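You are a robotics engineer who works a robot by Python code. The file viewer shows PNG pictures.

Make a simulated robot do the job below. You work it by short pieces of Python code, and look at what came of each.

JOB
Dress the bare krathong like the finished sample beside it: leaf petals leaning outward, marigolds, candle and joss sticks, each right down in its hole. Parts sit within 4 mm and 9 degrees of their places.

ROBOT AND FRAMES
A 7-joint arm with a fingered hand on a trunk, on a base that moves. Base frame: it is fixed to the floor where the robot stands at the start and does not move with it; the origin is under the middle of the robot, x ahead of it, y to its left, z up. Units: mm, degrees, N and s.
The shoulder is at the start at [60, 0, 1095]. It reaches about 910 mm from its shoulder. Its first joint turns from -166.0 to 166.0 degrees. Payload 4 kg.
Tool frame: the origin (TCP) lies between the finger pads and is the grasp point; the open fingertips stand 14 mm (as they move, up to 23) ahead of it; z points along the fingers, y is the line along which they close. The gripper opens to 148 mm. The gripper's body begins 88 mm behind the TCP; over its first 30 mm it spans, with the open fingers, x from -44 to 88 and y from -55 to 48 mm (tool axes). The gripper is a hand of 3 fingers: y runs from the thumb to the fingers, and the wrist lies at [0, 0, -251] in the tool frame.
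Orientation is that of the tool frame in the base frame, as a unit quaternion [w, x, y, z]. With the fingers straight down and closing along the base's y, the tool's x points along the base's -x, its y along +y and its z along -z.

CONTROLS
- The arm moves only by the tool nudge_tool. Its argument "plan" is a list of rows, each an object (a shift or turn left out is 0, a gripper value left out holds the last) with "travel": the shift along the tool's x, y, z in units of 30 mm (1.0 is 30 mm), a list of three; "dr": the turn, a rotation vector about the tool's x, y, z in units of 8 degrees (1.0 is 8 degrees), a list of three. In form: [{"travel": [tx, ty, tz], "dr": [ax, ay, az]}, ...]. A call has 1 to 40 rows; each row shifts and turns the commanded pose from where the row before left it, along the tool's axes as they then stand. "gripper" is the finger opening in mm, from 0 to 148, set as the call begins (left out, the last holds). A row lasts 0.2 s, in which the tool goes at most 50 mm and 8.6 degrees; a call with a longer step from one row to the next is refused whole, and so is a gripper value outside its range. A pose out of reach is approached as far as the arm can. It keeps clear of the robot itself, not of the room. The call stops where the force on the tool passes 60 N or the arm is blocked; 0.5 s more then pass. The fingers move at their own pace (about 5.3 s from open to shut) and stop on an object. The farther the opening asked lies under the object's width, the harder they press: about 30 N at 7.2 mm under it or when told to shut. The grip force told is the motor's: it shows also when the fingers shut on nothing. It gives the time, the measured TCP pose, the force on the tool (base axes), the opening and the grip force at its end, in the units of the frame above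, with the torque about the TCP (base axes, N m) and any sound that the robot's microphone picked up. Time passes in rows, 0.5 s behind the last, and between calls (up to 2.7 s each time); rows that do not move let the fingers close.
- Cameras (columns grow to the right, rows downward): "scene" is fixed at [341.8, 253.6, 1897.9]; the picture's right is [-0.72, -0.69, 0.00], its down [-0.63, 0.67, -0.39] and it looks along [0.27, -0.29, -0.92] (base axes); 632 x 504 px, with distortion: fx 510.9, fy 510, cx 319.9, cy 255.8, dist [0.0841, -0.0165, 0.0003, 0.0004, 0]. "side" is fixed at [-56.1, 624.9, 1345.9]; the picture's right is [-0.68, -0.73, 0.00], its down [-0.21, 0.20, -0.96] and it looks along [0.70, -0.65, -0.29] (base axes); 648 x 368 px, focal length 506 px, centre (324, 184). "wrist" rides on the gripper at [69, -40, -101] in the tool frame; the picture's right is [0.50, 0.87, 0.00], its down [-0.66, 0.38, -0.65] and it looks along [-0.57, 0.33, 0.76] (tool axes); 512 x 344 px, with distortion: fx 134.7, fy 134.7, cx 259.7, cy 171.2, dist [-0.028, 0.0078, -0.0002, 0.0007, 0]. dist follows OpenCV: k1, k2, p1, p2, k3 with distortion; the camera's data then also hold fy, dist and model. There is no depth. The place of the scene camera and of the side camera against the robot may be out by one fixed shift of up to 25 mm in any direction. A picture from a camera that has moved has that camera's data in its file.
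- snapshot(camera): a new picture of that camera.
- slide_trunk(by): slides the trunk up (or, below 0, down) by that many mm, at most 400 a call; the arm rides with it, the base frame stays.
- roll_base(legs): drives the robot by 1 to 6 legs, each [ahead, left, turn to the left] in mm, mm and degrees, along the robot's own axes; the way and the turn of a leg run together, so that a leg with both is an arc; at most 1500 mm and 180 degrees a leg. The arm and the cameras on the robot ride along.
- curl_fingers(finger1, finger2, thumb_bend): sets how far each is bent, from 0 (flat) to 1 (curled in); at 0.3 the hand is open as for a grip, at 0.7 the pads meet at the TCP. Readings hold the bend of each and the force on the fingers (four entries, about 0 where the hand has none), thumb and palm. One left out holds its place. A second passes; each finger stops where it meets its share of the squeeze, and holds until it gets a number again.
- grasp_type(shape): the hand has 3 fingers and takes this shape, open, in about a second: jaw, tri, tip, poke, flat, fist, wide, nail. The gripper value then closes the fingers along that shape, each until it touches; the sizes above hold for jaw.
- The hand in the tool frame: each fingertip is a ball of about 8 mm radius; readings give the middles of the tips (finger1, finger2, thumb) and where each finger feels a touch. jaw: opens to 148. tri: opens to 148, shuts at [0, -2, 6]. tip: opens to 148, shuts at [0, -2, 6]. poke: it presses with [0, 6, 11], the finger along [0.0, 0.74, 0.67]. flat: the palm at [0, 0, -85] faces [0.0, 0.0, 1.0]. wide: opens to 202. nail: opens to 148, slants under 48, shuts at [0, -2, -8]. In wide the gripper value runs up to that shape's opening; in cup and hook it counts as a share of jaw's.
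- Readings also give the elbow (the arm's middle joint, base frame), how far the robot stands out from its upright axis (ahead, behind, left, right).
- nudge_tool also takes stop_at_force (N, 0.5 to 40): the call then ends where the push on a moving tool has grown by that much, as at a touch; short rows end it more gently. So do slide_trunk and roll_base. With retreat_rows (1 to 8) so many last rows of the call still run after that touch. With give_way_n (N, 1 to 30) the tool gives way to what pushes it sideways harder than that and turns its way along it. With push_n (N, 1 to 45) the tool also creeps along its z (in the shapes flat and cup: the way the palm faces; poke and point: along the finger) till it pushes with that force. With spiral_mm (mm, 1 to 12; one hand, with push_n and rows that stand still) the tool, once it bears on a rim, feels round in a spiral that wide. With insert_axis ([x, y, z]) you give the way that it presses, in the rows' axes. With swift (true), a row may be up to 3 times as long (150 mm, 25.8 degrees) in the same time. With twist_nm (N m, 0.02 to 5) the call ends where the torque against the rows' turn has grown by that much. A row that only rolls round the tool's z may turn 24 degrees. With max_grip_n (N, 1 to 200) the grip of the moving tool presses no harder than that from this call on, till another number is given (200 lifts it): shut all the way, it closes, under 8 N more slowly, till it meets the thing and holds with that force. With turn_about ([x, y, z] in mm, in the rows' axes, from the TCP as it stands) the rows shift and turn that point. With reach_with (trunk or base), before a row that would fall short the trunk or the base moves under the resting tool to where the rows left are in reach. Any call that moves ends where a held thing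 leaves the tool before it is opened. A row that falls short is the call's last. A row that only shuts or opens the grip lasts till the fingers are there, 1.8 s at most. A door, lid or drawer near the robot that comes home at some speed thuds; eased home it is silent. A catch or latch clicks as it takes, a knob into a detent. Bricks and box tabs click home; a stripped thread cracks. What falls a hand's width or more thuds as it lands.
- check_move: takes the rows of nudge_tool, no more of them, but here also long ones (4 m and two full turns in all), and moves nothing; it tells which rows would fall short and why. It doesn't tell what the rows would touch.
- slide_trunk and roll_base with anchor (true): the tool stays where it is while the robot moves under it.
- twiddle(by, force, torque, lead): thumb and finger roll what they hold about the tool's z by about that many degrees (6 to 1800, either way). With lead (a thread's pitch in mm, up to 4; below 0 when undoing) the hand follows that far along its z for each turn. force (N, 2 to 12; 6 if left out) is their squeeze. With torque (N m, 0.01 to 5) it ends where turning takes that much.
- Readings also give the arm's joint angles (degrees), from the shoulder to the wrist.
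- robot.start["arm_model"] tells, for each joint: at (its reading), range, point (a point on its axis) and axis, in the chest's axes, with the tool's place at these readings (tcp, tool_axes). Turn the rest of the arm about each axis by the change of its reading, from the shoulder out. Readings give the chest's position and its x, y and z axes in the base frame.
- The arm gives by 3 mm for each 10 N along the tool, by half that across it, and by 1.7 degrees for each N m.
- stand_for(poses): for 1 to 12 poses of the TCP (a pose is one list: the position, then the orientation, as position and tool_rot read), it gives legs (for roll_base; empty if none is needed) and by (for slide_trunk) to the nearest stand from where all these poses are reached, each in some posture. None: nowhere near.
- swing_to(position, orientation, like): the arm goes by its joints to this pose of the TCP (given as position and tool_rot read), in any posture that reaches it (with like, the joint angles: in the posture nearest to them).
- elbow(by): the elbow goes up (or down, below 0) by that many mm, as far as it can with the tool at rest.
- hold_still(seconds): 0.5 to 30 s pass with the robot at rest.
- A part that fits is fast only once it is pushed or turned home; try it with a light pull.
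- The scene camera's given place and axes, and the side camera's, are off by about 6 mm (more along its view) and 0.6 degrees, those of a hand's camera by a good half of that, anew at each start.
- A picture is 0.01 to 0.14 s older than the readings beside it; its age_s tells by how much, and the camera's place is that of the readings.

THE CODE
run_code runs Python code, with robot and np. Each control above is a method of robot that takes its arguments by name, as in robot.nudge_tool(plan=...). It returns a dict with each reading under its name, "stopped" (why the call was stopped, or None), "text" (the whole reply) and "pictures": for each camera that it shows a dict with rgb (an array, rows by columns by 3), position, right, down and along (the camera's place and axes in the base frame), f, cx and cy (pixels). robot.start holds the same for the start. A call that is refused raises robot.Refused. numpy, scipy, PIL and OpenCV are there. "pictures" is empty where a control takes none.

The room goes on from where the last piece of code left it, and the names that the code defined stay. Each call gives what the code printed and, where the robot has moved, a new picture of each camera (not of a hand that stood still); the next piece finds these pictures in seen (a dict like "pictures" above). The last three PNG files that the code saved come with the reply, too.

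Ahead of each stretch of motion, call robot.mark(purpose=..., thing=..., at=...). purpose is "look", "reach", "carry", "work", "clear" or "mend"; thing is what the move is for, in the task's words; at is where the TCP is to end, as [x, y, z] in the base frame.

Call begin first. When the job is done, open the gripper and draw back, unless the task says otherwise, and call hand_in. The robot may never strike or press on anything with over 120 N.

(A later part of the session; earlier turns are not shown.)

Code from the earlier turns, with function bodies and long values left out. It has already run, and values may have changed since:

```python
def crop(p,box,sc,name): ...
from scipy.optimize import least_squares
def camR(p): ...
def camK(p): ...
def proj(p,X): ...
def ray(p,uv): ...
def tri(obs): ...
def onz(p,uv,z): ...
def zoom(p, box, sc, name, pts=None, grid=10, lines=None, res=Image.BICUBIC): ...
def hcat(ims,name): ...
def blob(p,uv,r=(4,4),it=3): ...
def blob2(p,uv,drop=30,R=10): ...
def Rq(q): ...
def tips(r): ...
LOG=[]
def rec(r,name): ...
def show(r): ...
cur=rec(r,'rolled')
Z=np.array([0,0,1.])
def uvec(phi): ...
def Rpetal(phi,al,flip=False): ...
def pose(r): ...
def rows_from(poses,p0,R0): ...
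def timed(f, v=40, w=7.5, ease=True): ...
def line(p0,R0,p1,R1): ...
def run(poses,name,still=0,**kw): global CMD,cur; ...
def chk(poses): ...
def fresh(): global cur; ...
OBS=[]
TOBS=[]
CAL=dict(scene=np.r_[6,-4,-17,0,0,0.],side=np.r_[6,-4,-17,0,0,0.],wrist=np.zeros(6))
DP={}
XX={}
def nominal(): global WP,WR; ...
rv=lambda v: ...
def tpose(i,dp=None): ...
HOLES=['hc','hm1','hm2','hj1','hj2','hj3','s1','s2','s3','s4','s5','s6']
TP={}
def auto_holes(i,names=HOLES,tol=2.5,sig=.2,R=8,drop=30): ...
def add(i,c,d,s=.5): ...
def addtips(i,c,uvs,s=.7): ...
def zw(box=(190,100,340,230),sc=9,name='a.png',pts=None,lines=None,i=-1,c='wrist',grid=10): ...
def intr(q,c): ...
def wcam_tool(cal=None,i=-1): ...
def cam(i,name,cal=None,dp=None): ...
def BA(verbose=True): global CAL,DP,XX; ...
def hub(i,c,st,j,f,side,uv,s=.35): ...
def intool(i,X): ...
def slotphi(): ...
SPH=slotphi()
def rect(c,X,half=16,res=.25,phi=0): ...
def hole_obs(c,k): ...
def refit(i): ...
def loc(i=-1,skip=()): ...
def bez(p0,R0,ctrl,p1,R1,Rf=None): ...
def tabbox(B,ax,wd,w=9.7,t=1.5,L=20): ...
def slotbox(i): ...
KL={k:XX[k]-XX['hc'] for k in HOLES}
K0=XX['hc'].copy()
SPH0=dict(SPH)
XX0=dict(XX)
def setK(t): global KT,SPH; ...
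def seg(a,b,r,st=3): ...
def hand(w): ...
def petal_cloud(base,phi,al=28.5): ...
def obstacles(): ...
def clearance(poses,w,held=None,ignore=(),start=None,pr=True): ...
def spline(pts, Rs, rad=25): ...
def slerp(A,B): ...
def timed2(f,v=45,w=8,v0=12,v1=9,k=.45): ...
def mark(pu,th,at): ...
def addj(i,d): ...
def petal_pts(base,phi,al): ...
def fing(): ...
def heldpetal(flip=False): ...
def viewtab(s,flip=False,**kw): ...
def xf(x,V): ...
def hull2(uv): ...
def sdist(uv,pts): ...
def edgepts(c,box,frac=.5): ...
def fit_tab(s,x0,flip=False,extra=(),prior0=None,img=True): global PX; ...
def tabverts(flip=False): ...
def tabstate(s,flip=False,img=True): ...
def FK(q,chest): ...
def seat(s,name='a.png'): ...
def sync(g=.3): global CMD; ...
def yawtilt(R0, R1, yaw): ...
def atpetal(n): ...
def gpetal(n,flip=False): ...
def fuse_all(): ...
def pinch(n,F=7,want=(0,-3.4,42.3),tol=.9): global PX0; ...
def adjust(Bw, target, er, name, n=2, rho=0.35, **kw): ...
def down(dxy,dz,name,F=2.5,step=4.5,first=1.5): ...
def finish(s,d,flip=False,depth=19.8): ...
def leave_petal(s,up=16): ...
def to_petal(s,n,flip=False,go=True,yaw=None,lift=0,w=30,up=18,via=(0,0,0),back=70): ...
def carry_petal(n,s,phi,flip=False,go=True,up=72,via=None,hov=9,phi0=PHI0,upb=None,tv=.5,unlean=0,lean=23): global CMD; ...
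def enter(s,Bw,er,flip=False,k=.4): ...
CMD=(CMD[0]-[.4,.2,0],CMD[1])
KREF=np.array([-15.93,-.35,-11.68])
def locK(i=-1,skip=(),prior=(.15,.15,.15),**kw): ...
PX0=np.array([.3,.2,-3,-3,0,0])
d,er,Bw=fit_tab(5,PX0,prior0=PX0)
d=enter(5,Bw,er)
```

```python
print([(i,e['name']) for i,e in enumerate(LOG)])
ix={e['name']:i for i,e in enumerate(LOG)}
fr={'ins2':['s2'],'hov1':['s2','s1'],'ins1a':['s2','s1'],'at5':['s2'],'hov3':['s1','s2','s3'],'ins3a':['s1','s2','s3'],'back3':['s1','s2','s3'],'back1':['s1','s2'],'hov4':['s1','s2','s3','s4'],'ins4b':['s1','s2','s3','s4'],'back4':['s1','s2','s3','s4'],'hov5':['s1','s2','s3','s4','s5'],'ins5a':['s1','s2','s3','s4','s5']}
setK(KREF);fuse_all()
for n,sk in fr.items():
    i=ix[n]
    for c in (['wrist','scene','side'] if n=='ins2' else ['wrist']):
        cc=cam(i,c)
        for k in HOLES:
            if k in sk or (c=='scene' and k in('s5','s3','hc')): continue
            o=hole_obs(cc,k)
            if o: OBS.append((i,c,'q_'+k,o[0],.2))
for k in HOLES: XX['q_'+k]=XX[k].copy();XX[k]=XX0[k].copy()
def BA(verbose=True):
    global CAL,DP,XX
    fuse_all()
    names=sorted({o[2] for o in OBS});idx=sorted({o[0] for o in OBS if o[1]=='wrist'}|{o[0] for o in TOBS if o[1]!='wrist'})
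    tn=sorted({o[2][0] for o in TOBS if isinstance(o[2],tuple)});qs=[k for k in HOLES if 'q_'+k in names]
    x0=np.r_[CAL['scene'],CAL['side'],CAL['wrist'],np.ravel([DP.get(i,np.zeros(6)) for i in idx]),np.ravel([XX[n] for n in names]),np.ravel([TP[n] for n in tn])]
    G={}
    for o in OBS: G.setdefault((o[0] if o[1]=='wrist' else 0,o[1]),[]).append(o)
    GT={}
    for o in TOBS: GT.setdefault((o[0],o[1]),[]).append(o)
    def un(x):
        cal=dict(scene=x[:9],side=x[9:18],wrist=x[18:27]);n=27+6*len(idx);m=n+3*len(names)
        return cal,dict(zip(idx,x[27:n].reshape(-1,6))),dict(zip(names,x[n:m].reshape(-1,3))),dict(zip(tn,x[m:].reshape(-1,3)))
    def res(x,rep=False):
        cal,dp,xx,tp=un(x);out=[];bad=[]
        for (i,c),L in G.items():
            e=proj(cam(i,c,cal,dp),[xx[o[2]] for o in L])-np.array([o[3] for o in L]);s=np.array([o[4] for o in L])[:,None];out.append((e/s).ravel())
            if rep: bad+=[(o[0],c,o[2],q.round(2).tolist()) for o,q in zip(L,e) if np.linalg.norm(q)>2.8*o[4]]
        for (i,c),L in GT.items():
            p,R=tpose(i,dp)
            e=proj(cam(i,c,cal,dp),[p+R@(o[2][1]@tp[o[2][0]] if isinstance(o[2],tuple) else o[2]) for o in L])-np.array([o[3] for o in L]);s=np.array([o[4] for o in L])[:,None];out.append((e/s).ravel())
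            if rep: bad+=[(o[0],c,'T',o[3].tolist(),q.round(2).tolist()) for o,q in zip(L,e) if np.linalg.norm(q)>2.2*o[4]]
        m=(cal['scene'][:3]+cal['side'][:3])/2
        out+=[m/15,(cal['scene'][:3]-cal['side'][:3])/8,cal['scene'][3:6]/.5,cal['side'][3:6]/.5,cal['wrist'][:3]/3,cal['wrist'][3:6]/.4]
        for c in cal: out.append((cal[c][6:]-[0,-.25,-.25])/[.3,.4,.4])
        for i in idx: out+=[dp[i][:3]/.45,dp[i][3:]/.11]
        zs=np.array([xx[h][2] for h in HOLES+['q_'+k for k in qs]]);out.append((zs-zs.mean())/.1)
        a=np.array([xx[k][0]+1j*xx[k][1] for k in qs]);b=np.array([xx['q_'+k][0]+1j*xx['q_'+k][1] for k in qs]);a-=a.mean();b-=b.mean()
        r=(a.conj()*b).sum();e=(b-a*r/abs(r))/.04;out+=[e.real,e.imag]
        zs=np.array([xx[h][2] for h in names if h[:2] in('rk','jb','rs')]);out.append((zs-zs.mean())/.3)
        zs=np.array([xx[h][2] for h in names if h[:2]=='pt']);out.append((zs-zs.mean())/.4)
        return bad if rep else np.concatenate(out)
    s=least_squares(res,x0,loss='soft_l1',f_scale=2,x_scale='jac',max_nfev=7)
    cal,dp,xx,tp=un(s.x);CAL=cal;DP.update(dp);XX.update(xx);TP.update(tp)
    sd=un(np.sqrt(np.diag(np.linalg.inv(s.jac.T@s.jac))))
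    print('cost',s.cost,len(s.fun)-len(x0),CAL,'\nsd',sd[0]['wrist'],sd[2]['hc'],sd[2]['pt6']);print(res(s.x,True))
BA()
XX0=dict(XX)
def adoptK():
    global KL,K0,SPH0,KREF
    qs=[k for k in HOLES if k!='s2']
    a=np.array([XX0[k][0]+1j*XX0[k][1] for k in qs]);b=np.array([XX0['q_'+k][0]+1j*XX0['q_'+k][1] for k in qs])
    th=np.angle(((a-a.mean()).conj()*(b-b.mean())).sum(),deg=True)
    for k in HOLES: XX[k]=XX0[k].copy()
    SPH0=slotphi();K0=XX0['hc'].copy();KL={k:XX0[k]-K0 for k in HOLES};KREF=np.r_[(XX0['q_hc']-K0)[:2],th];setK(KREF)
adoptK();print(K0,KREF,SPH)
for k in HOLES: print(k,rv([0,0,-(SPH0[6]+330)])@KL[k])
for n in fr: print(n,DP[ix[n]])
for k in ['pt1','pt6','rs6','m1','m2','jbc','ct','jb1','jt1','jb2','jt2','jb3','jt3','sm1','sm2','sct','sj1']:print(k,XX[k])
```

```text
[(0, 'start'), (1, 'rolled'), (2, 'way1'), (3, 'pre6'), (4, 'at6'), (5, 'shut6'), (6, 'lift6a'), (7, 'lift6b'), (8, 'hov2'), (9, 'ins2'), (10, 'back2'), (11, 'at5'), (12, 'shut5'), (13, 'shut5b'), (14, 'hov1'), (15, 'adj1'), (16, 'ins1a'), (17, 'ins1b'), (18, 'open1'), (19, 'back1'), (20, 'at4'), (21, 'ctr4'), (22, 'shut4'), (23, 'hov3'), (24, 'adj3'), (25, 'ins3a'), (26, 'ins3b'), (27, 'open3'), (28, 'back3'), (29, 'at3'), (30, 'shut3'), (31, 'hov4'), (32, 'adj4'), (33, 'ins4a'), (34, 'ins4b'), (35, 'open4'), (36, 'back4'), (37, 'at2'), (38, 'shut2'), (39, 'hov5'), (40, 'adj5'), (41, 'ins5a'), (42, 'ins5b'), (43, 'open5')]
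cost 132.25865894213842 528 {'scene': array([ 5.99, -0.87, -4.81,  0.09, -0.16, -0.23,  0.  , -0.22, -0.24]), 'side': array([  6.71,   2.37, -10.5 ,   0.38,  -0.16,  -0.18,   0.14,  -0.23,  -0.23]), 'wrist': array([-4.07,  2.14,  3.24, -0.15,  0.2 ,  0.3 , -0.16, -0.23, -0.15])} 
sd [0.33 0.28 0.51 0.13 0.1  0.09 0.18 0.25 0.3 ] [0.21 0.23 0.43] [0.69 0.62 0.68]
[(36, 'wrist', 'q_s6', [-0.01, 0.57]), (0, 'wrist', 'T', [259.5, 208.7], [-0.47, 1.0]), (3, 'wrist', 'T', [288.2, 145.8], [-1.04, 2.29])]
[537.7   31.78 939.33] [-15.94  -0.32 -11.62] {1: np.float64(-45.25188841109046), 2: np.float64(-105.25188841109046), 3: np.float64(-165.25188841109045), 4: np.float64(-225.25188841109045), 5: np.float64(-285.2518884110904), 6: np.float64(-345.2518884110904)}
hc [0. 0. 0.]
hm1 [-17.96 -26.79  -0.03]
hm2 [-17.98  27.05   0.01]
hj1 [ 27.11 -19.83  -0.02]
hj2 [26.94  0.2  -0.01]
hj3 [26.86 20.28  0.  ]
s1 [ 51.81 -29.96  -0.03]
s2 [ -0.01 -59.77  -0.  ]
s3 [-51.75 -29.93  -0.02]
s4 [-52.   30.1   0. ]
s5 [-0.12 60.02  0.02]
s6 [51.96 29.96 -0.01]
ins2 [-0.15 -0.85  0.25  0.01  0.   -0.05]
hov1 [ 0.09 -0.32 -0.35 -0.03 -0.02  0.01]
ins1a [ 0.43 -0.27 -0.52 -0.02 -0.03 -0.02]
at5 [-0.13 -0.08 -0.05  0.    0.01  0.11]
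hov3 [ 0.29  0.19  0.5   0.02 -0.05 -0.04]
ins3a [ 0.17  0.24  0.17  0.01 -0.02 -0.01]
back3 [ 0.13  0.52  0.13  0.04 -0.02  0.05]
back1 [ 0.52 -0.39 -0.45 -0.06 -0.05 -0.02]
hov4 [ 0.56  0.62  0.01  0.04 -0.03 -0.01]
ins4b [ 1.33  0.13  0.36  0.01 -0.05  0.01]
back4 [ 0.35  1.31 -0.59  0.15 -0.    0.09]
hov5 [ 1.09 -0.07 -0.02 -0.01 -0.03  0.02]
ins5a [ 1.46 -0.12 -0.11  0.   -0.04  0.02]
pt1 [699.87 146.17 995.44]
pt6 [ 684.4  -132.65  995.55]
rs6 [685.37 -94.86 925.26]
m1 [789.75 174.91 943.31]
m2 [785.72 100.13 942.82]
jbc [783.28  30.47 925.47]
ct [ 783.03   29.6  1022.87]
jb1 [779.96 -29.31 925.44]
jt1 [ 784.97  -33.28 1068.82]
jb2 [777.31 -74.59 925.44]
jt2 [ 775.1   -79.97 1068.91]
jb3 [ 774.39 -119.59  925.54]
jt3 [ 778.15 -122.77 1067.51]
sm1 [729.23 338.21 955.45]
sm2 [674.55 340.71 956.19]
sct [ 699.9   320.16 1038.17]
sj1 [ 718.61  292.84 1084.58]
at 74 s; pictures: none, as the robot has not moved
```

```python
CMD=(CMD[0]-[.4,0,0],CMD[1])
XX['pt1']=XX['pt1']+[.8,0,0]
to_petal(5,1,flip=True,lift=10,yaw=12)
```

```text
clear 4 {'s5': (6.3, 2), 's4': (21.2, 0), 'kr': (10.0, 0)}
clear 12 {'p1': (4.7, 11), 's5': (22.6, 0), 'rack': (16.9, 11)}
back5 n 4 stop None t 75.1 p [ 550.6  127.8 1049.2] err [ 2.65 -0.83  2.02] [-0.1   0.26  0.05] F [-1.1, 0.5, 0.6] grip 30.0 0.2 q [-67.9, 67.7, -95.6, 85.1, 45.0, 94.8, 83.6]
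at1 n 12 stop None t 77.9 p [700.1 161.3 963.1] err [-1.08  0.35  2.29] [-0.04 -0.3   0.11] F [0.4, -0.1, 0.8] grip 30.0 0.1 q [-31.9, 63.7, -63.8, 68.7, 81.2, 90.0, 63.4]
K [-15.99  -0.28 -11.62] dp [0. 0. 0. 0. 0. 0.] sc.hm1:0.18 sc.hj1:0.09 sc.hj2:0.12 si.hm1:0.14 si.hj3:0.22 si.s6:0.10
[[  0.66  -2.48  44.26]
 [  2.01  -2.53 -35.54]]
at 78 s; pictures: scene, wrist, side, a.png
```

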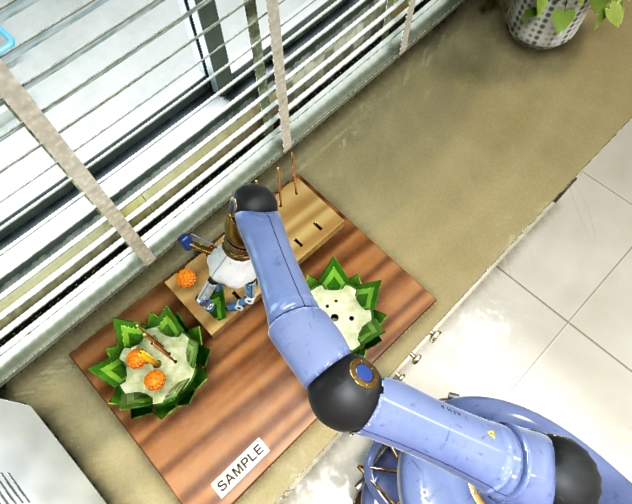

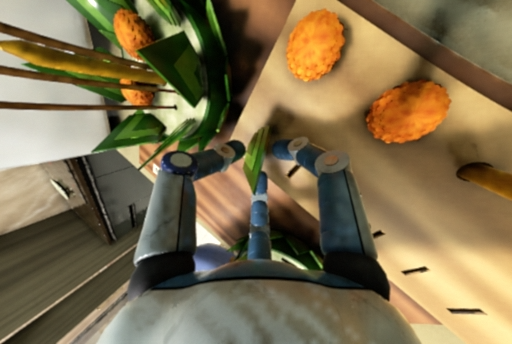

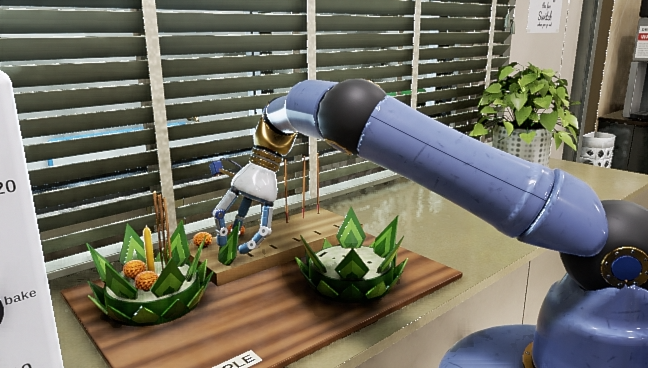

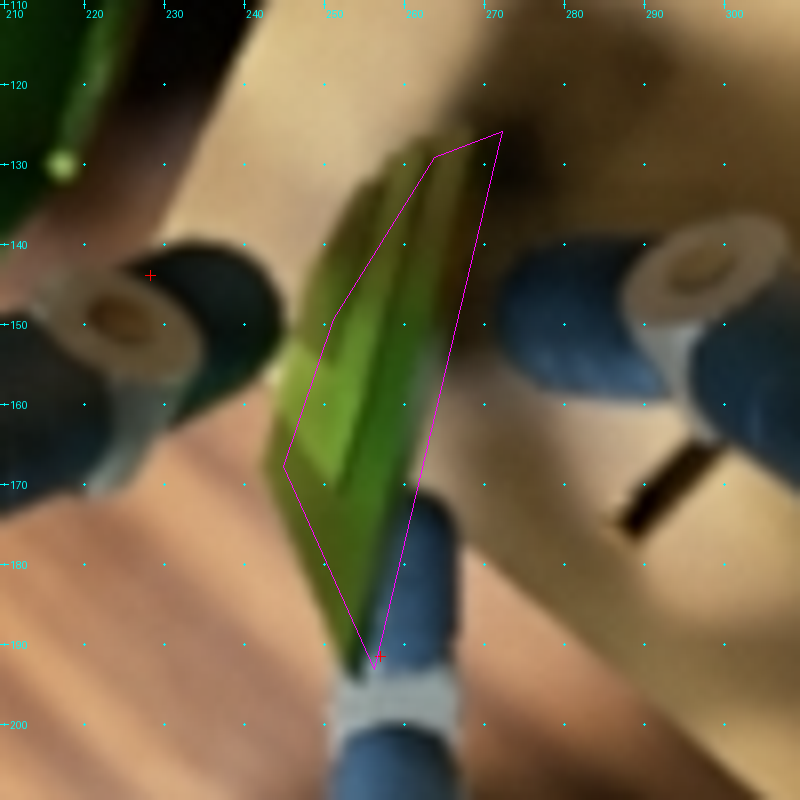

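```python
pinch(1,tol=3);print(PX0)
PX0=np.array([-.7,-.3,.8,-3,0,0])
for kw in(dict(),dict(unlean=10),dict(via=[18,-12,0])): pa=carry_petal(1,6,SPH[6]+360,flip=True,go=False,lean=29,**kw)
chk(pa+[(pa[-1][0]-Z*30,pa[-1][1])])
```

```text
shut1 n 1 stop None t 79.5 p [700.2 161.5 962.7] err [-0.5   0.57  1.26] [-0.03 -0.22  0.07] F [-0.4, 0.7, -0.1] grip 7.8 7.4 q [-31.9, 63.7, -63.8, 68.7, 81.2, 90.0, 63.4]
{'grip_width': 7.8, 'finger_force': 7.4, 'finger forces': [5.2, 5.5, 0.0, 0.0, 6.3, 0.0], 'fingertips': [[6.4, 3.5, 5.5], [-6.4, 3.7, 5.0], [-0.5, -13.1, 6.3]], 'touch': [[4.9, 1.3, 4.6], [-3.9, 0.4, 5.5], [0.5, -7.4, 5.6]]}
K [-15.96  -0.3  -11.62] dp [0. 0. 0. 0. 0. 0.] sc.hc:0.27 sc.hm1:0.19 sc.hj1:0.10 sc.hj2:0.14 si.hm1:0.13 si.hj3:0.21 si.s6:0.11
[[  0.59  -2.53  43.96]
 [  1.94  -2.56 -35.84]]
[-0.01  0.29  1.46  0.    0.    0.  ]
clear 20 {'s1': (29.3, 19), 's5': (28.3, 19), 'kr': (9.9, 19)}
clear 20 {'s1': (29.3, 19), 's5': (28.3, 19), 'kr': (9.9, 19)}
clear 20 {'s1': (29.3, 19), 's5': (28.3, 19), 'kr': (9.9, 19)}
would fall short: row 11 (row 11: joint 6 at its end (1 is at the shoulder); short by 4.0 mm and 4.0 degrees; another posture of the arm reaches the last pose; with reach_with the robot looks for a place from which the rows are in reach)
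fingertips at the last pose, as now bent (base frame): [[602.0, 60.0, 970.0], [605.0, 48.0, 970.0], [589.0, 50.0, 977.0]]
at 80 s; pictures: scene, wrist, side, a.png
```

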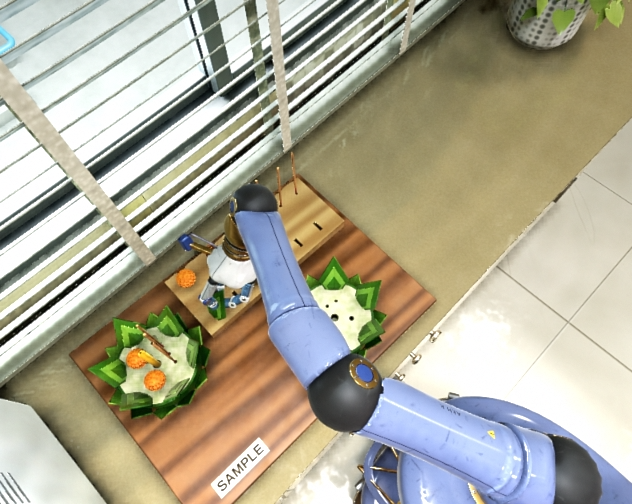

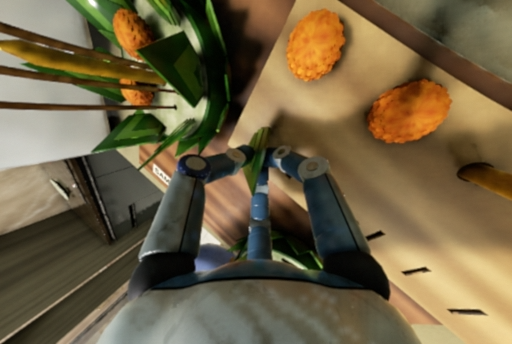

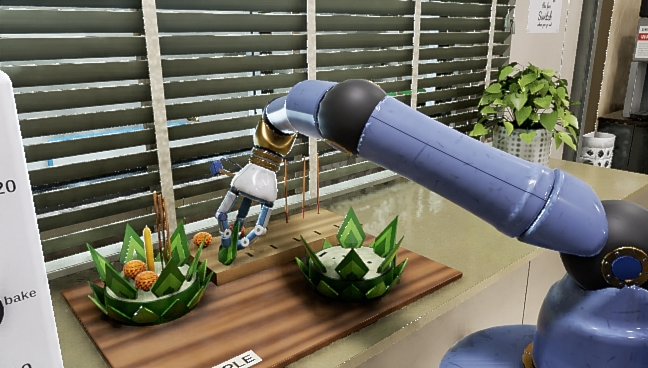

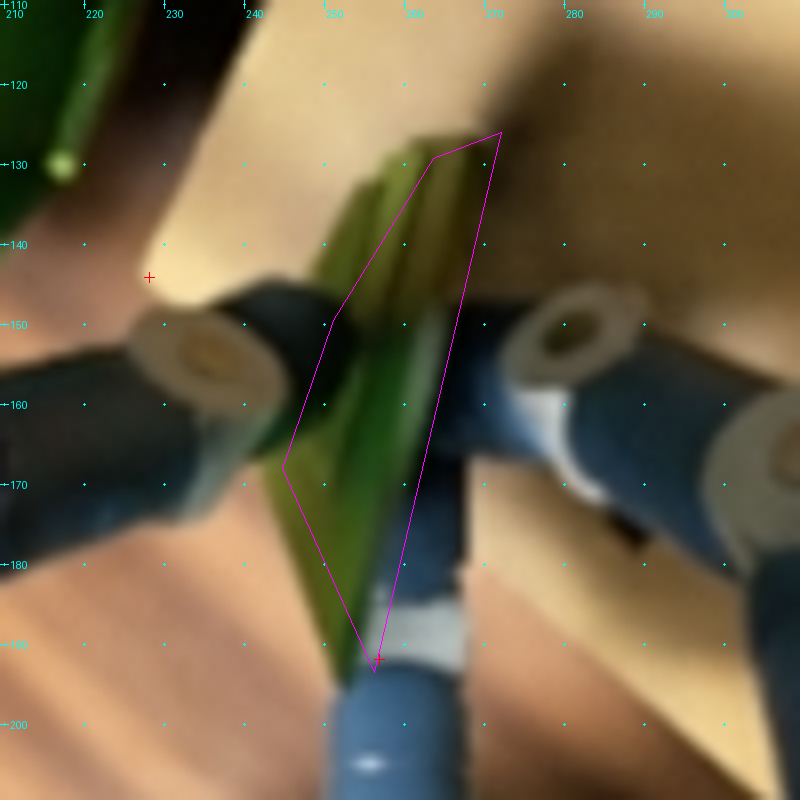

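```python
for kw in(dict(unlean=10,up=66),dict(unlean=16,up=66),dict(unlean=10,up=66,via=[0,0,0],tv=.35)):
    pa=carry_petal(1,6,SPH[6]+360,flip=True,go=False,lean=28,**kw);chk(pa+[(pa[-1][0]-Z*30,pa[-1][1])])
```

```text
clear 20 {'s1': (29.3, 19), 's5': (28.3, 19), 'kr': (9.9, 19)}
every row is in reach
fingertips at the last pose, as now bent (base frame): [[601.0, 60.0, 970.0], [604.0, 47.0, 970.0], [588.0, 49.0, 977.0]]
clear 20 {'s1': (29.3, 19), 's5': (28.3, 19), 'kr': (9.9, 19)}
every row is in reach
fingertips at the last pose, as now bent (base frame): [[601.0, 60.0, 970.0], [604.0, 47.0, 970.0], [588.0, 49.0, 977.0]]
clear 20 {'s1': (29.3, 19), 's5': (28.3, 19), 'kr': (9.9, 19)}
every row is in reach
fingertips at the last pose, as now bent (base frame): [[601.0, 60.0, 970.0], [604.0, 47.0, 970.0], [588.0, 49.0, 977.0]]
at 80 s; pictures: scene, wrist, side
```

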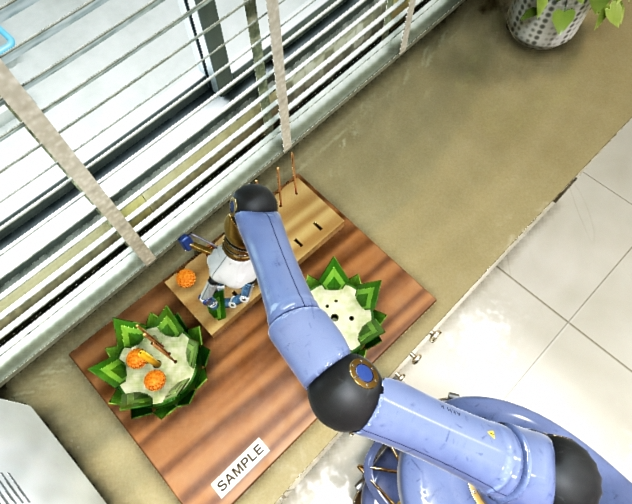

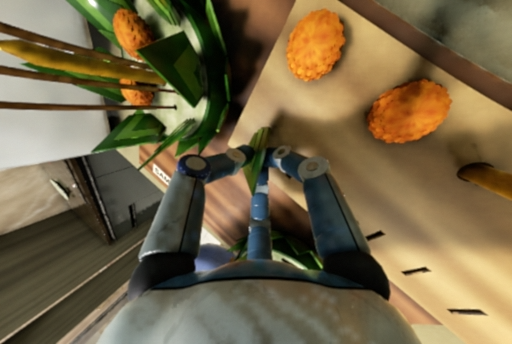

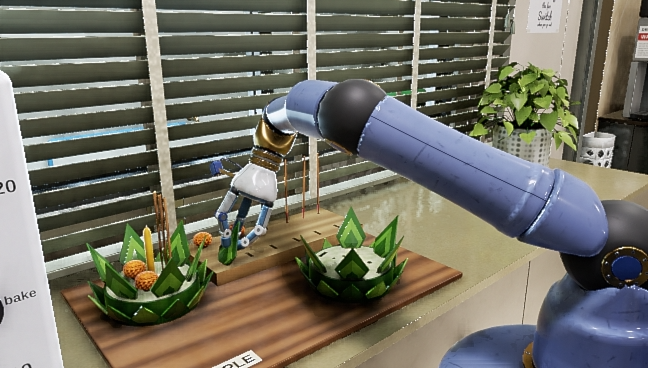

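```python
PX0=np.array([-.7,-.8,.8,-1.5,0,0])
carry_petal(1,6,SPH[6]+360,flip=True,lean=27.5,unlean=14,up=67)
PX=PX0.copy();d,er,Bw=tabstate(6,True)
hcat([zw((232,110,290,205),11,None,pts=[]),zw((295,205,345,270),16,None,c='side',pts=[])],'b.png')
```

```text
clear 20 {'s1': (29.2, 19), 's5': (28.2, 19), 'kr': (9.4, 19)}
hov6 n 20 stop None t 84.0 p [ 601.3   52.  1004.7] err [-0.81 -1.33 -1.48] [-0.13  0.3   0.25] F [-0.4, -0.2, -0.7] grip 7.8 7.4 q [-29.8, 62.4, -60.9, 55.8, 36.2, 108.0, -33.3]
K [-15.99  -0.35 -11.71] dp [ 0.81  0.53  0.03  0.04 -0.    0.03] wr.hc:0.07 wr.hm1:0.11 wr.hm2:0.33 wr.hj1:0.21 wr.hj2:0.20 wr.hj3:0.15 sc.hc:0.68 sc.hm1:0.17 sc.hj1:0.08 sc.hj2:0.16 si.hm1:0.11 si.hj3:0.27
{'grip_width': 7.8, 'finger_force': 7.4, 'finger forces': [5.1, 5.2, 0.0, 0.0, 7.7, 0.0], 'fingertips': [[6.4, 3.5, 5.5], [-7.1, 4.0, 4.8], [-0.5, -13.1, 6.3]], 'touch': [[5.0, -0.7, 4.9], [-5.8, -1.7, 5.3], [-0.5, -8.0, 5.7]]}
tab-slot [-0.71 -1.1   8.63] rad,tan -0.97 -0.88 rot err [-0.32  1.18  0.34]
at 84 s; pictures: scene, wrist, side, a.png, b.png
```

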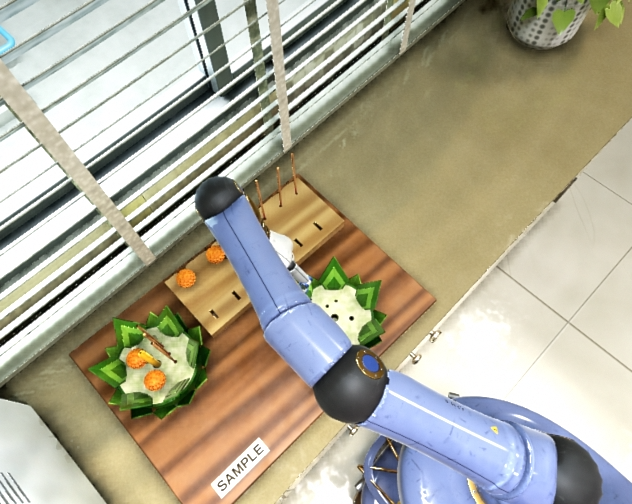

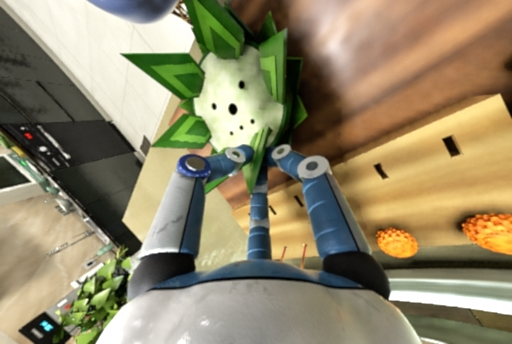

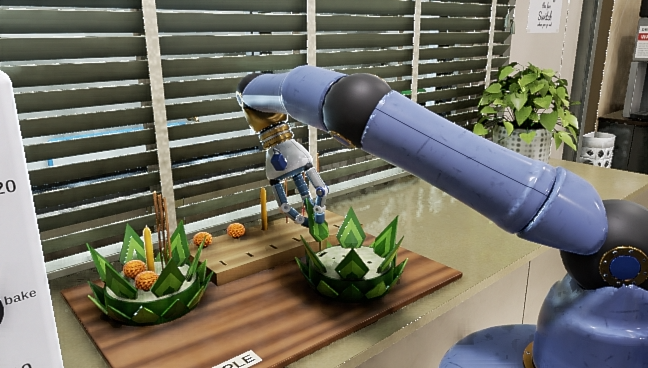

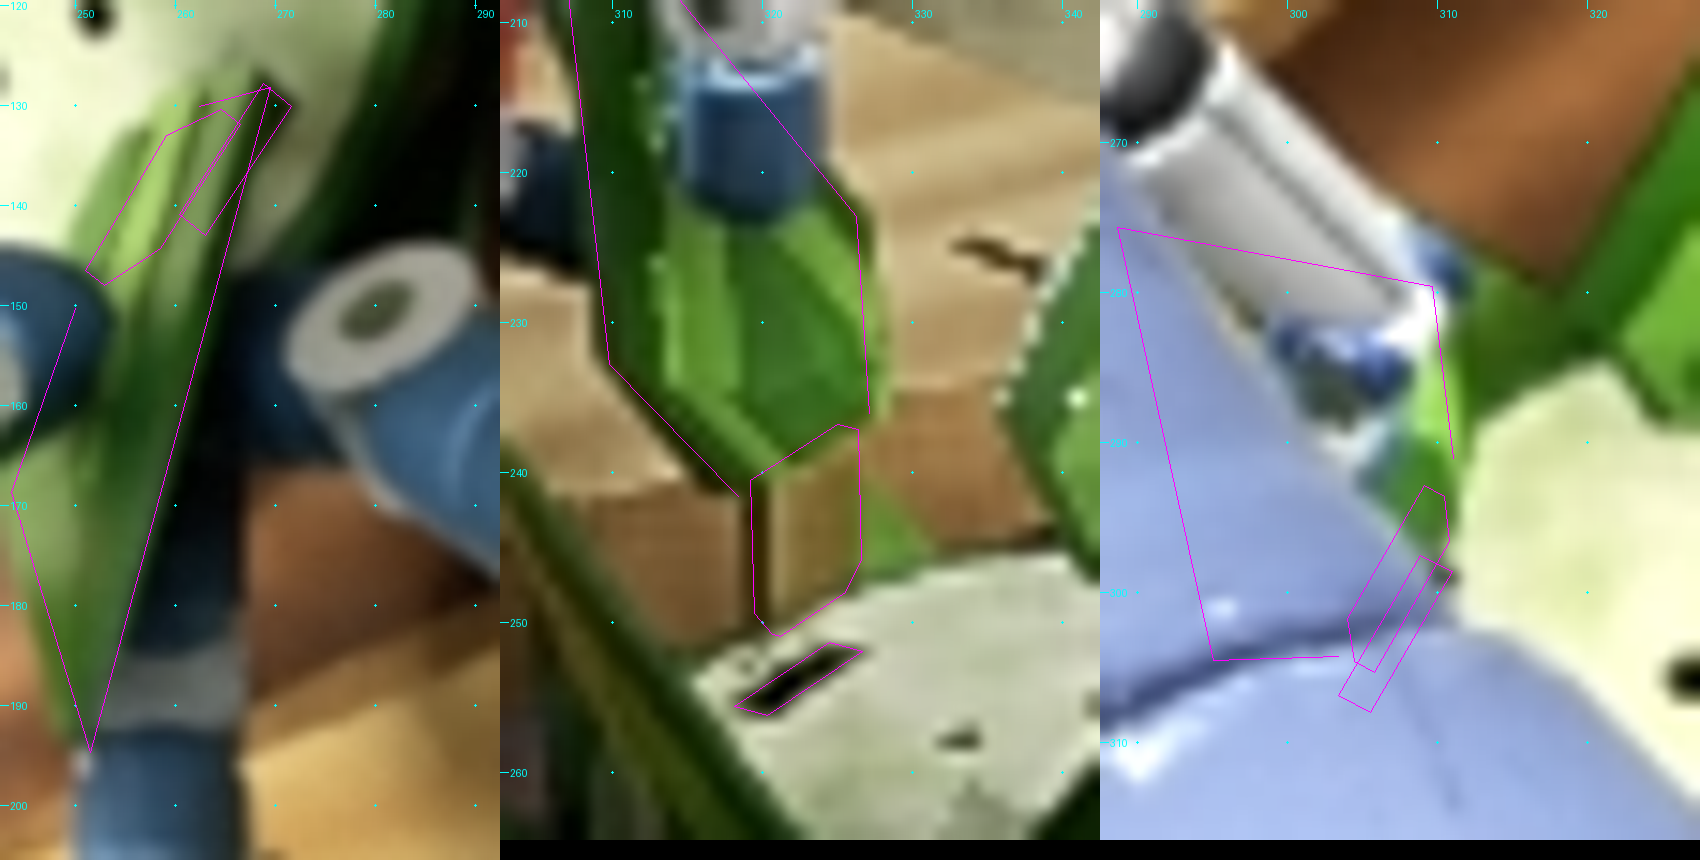

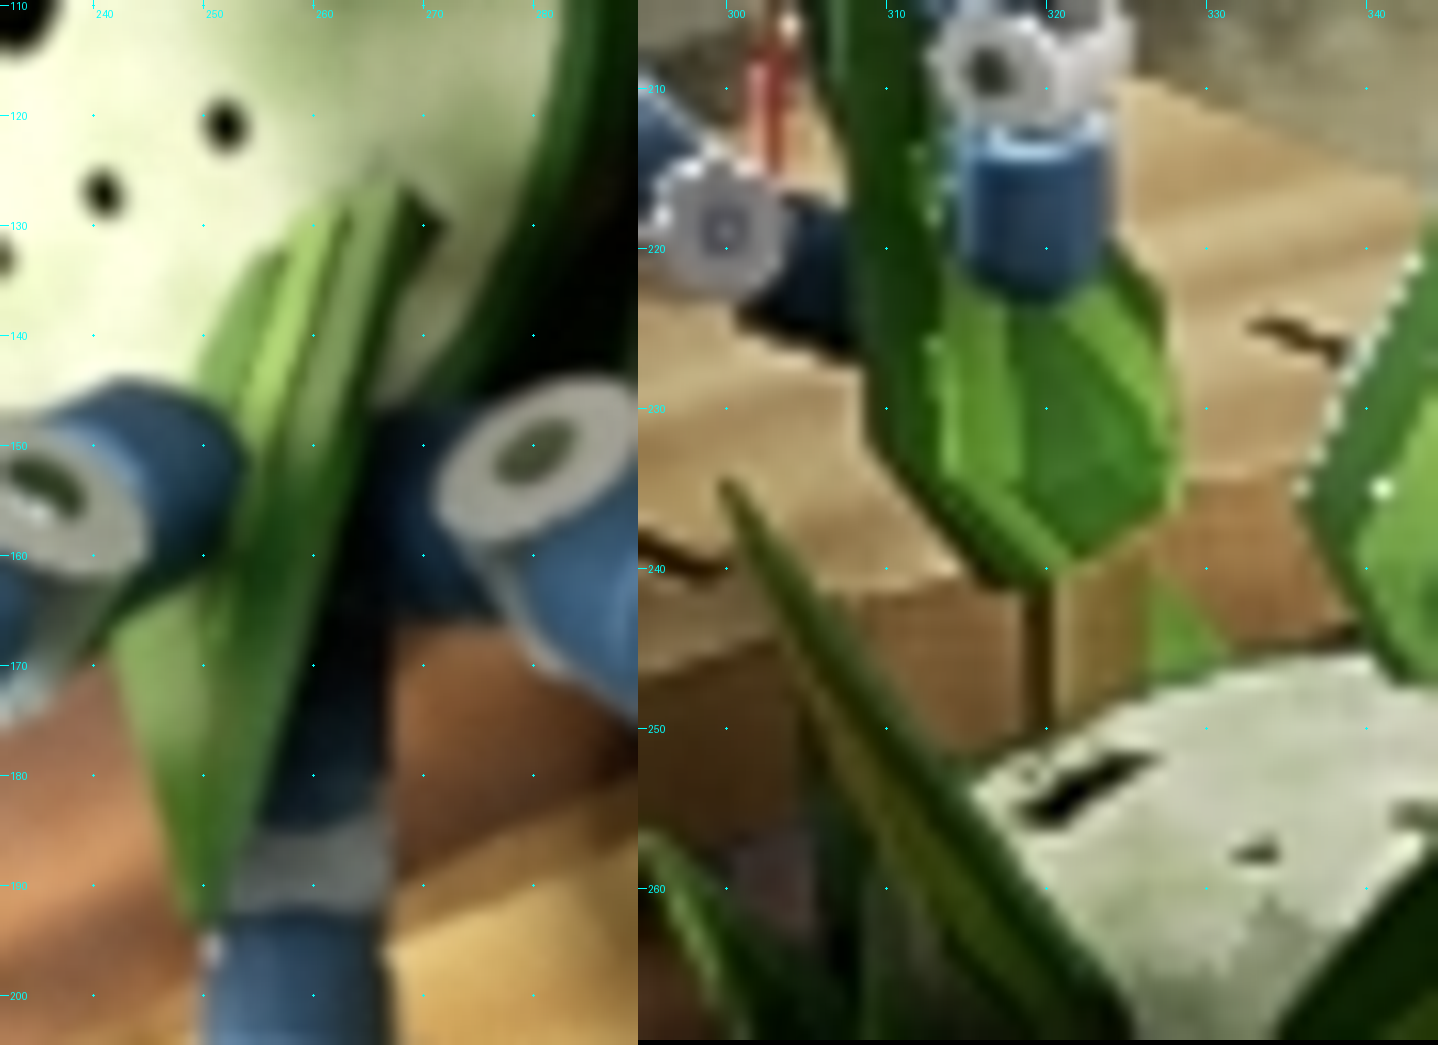

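```python
PX=np.array([.2,-1.4,1,-2.4,0,0]);d,er,Bw=tabstate(6,True)
d=enter(6,Bw,er,True,k=0)
```

```text
tab-slot [-0.72 -0.17  8.47] rad,tan -0.74 0.02 rot err [-0.09  0.31  0.34]
adj6 n 2 stop None t 84.9 p [602.4  52.3 999.6] err [-0.14 -0.61 -0.85] [-0.06  0.16  0.  ] F [0.7, 0.7, -1.0] grip 7.8 7.1 q [-29.8, 62.8, -60.6, 56.0, 36.3, 107.4, -33.2]
K [-16.    -0.32 -11.67] dp [ 0.25  0.79 -0.1   0.03  0.   -0.01] wr.hc:0.05 wr.hm1:0.13 wr.hm2:0.07 wr.hj1:0.09 wr.hj2:0.18 wr.hj3:0.11 sc.hm1:0.17 sc.hj1:0.08 sc.hj2:0.14 si.hm1:0.13 si.hj3:0.25
tab-slot [0.43 0.6  2.68] rad,tan 0.56 0.47 rot err [-0.02  0.3   0.17]
ins6a n 3 stop None t 85.8 p [603.1  51.8 990.6] err [ 0.83 -0.66  0.33] [-0.06  0.16  0.  ] F [-0.1, -0.5, -0.8] grip 7.8 7.0 q [-29.8, 63.4, -60.1, 56.5, 36.5, 106.4, -33.1]
K [-15.98  -0.33 -11.71] dp [ 0.49  0.82 -0.2   0.05 -0.    0.02] wr.hc:0.12 wr.hm1:0.06 wr.hm2:0.24 wr.hj1:0.14 wr.hj2:0.18 wr.hj3:0.21 sc.hc:0.24 sc.hm1:0.17 sc.hj1:0.08 sc.hj2:0.15 si.hm1:0.12 si.hj3:0.27
tab-slot [ 1.06  0.75 -6.6 ] rad,tan 1.22 0.45 rot err [-0.05  0.26  0.23]
{'grip_width': 7.8, 'finger_force': 7.0, 'finger forces': [5.0, 5.2, 0.1, 0.0, 7.8, 0.0], 'fingertips': [[6.4, 3.5, 5.5], [-7.1, 4.0, 4.8], [-0.5, -13.1, 6.3]], 'touch': [[4.7, -0.6, 5.4], [-5.1, -1.1, 5.6], [0.5, -7.7, 5.5]]}
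at 86 s; pictures: scene, wrist, side, a.png
```

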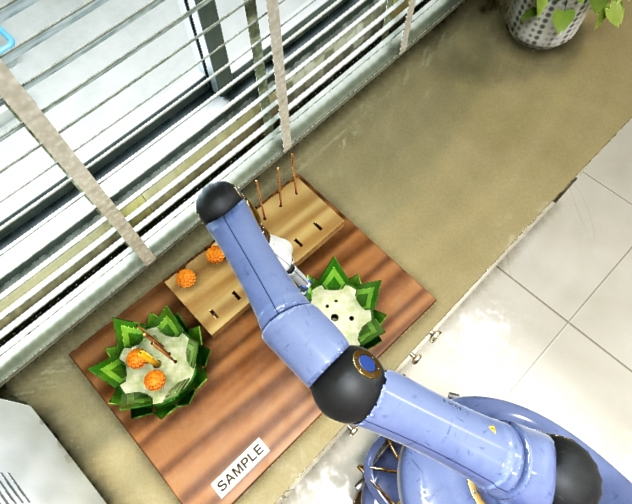

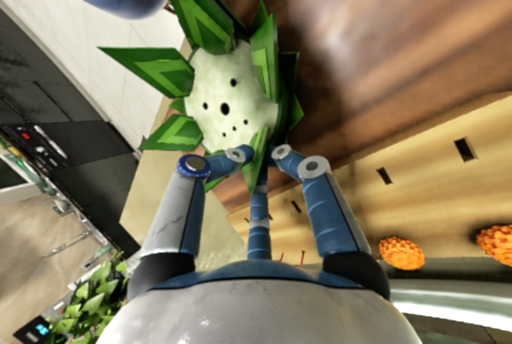

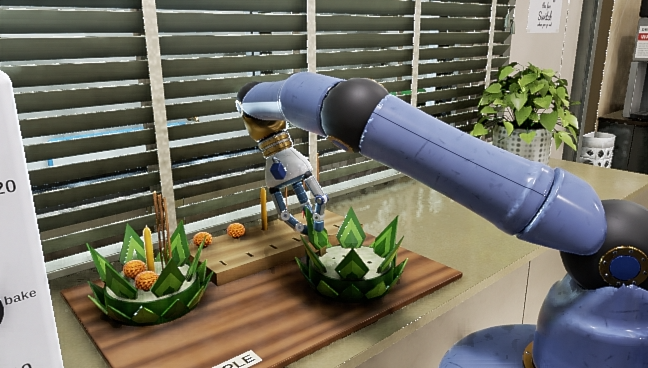

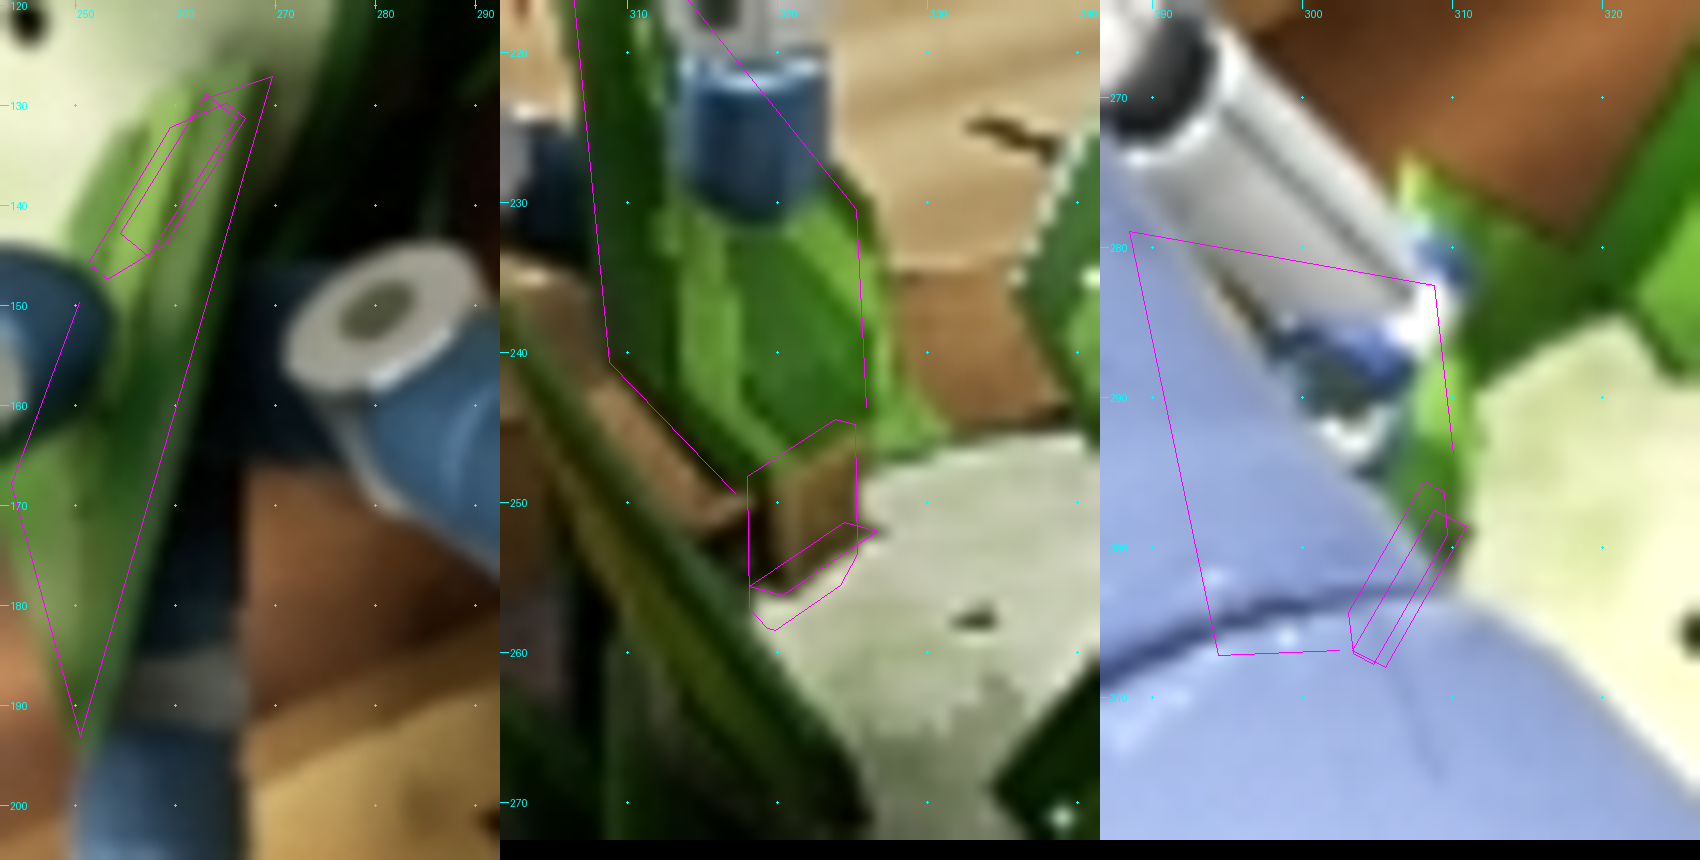

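```python
finish(6,d,True,depth=19.3)
ix={e['name']:i for i,e in enumerate(LOG)}
zw((270,0,512,200),6,'b.png',i=ix['at1'])
hcat([zw((360,195,512,275),6,None,i=ix['hov6']),zw((190,170,270,225),9,None,i=ix['at2'])],'c.png')
```

```text
ins6b n 3 stop None t 86.8 p [601.7  51.9 977.2] err [-0.04 -0.19 -0.37] [-0.04  0.14  0.07] F [0.3, -0.1, -0.4] grip 7.5 7.0 q [-30.2, 63.9, -59.6, 58.1, 36.6, 104.6, -33.3]
K [-15.98  -0.33 -11.69] dp [ 0.61  0.77 -0.24  0.03 -0.01  0.01] wr.hc:0.11 wr.hm1:0.09 wr.hm2:0.11 wr.hj1:0.23 wr.hj2:0.08 wr.hj3:0.29 sc.hc:0.23 sc.hm1:0.17 sc.hj1:0.07 sc.hj2:0.16 si.hm1:0.12 si.hj3:0.24
tab-slot [  0.13   0.17 -19.52] rad,tan 0.16 0.13 rot err [-0.09  0.27  0.22]
open6 n 1 stop None t 88.2 p [601.8  51.4 977.1] err [ 0.06 -0.69 -0.47] [-0.04  0.14  0.07] F [0.4, 1.0, 0.1] grip 29.4 0.0 q [-30.2, 63.9, -59.6, 58.1, 36.6, 104.5, -33.4]
K [-15.98  -0.33 -11.68] dp [ 0.44  0.57 -0.27  0.03 -0.01  0.01] wr.hc:0.10 wr.hm1:0.03 wr.hm2:0.10 wr.hj1:0.18 wr.hj2:0.12 wr.hj3:0.21 sc.hc:0.22 sc.hm1:0.17 sc.hj1:0.08 sc.hj2:0.15 si.hm1:0.13 si.hj3:0.24
at 88 s; pictures: scene, wrist, side, a.png, b.png, c.png
```

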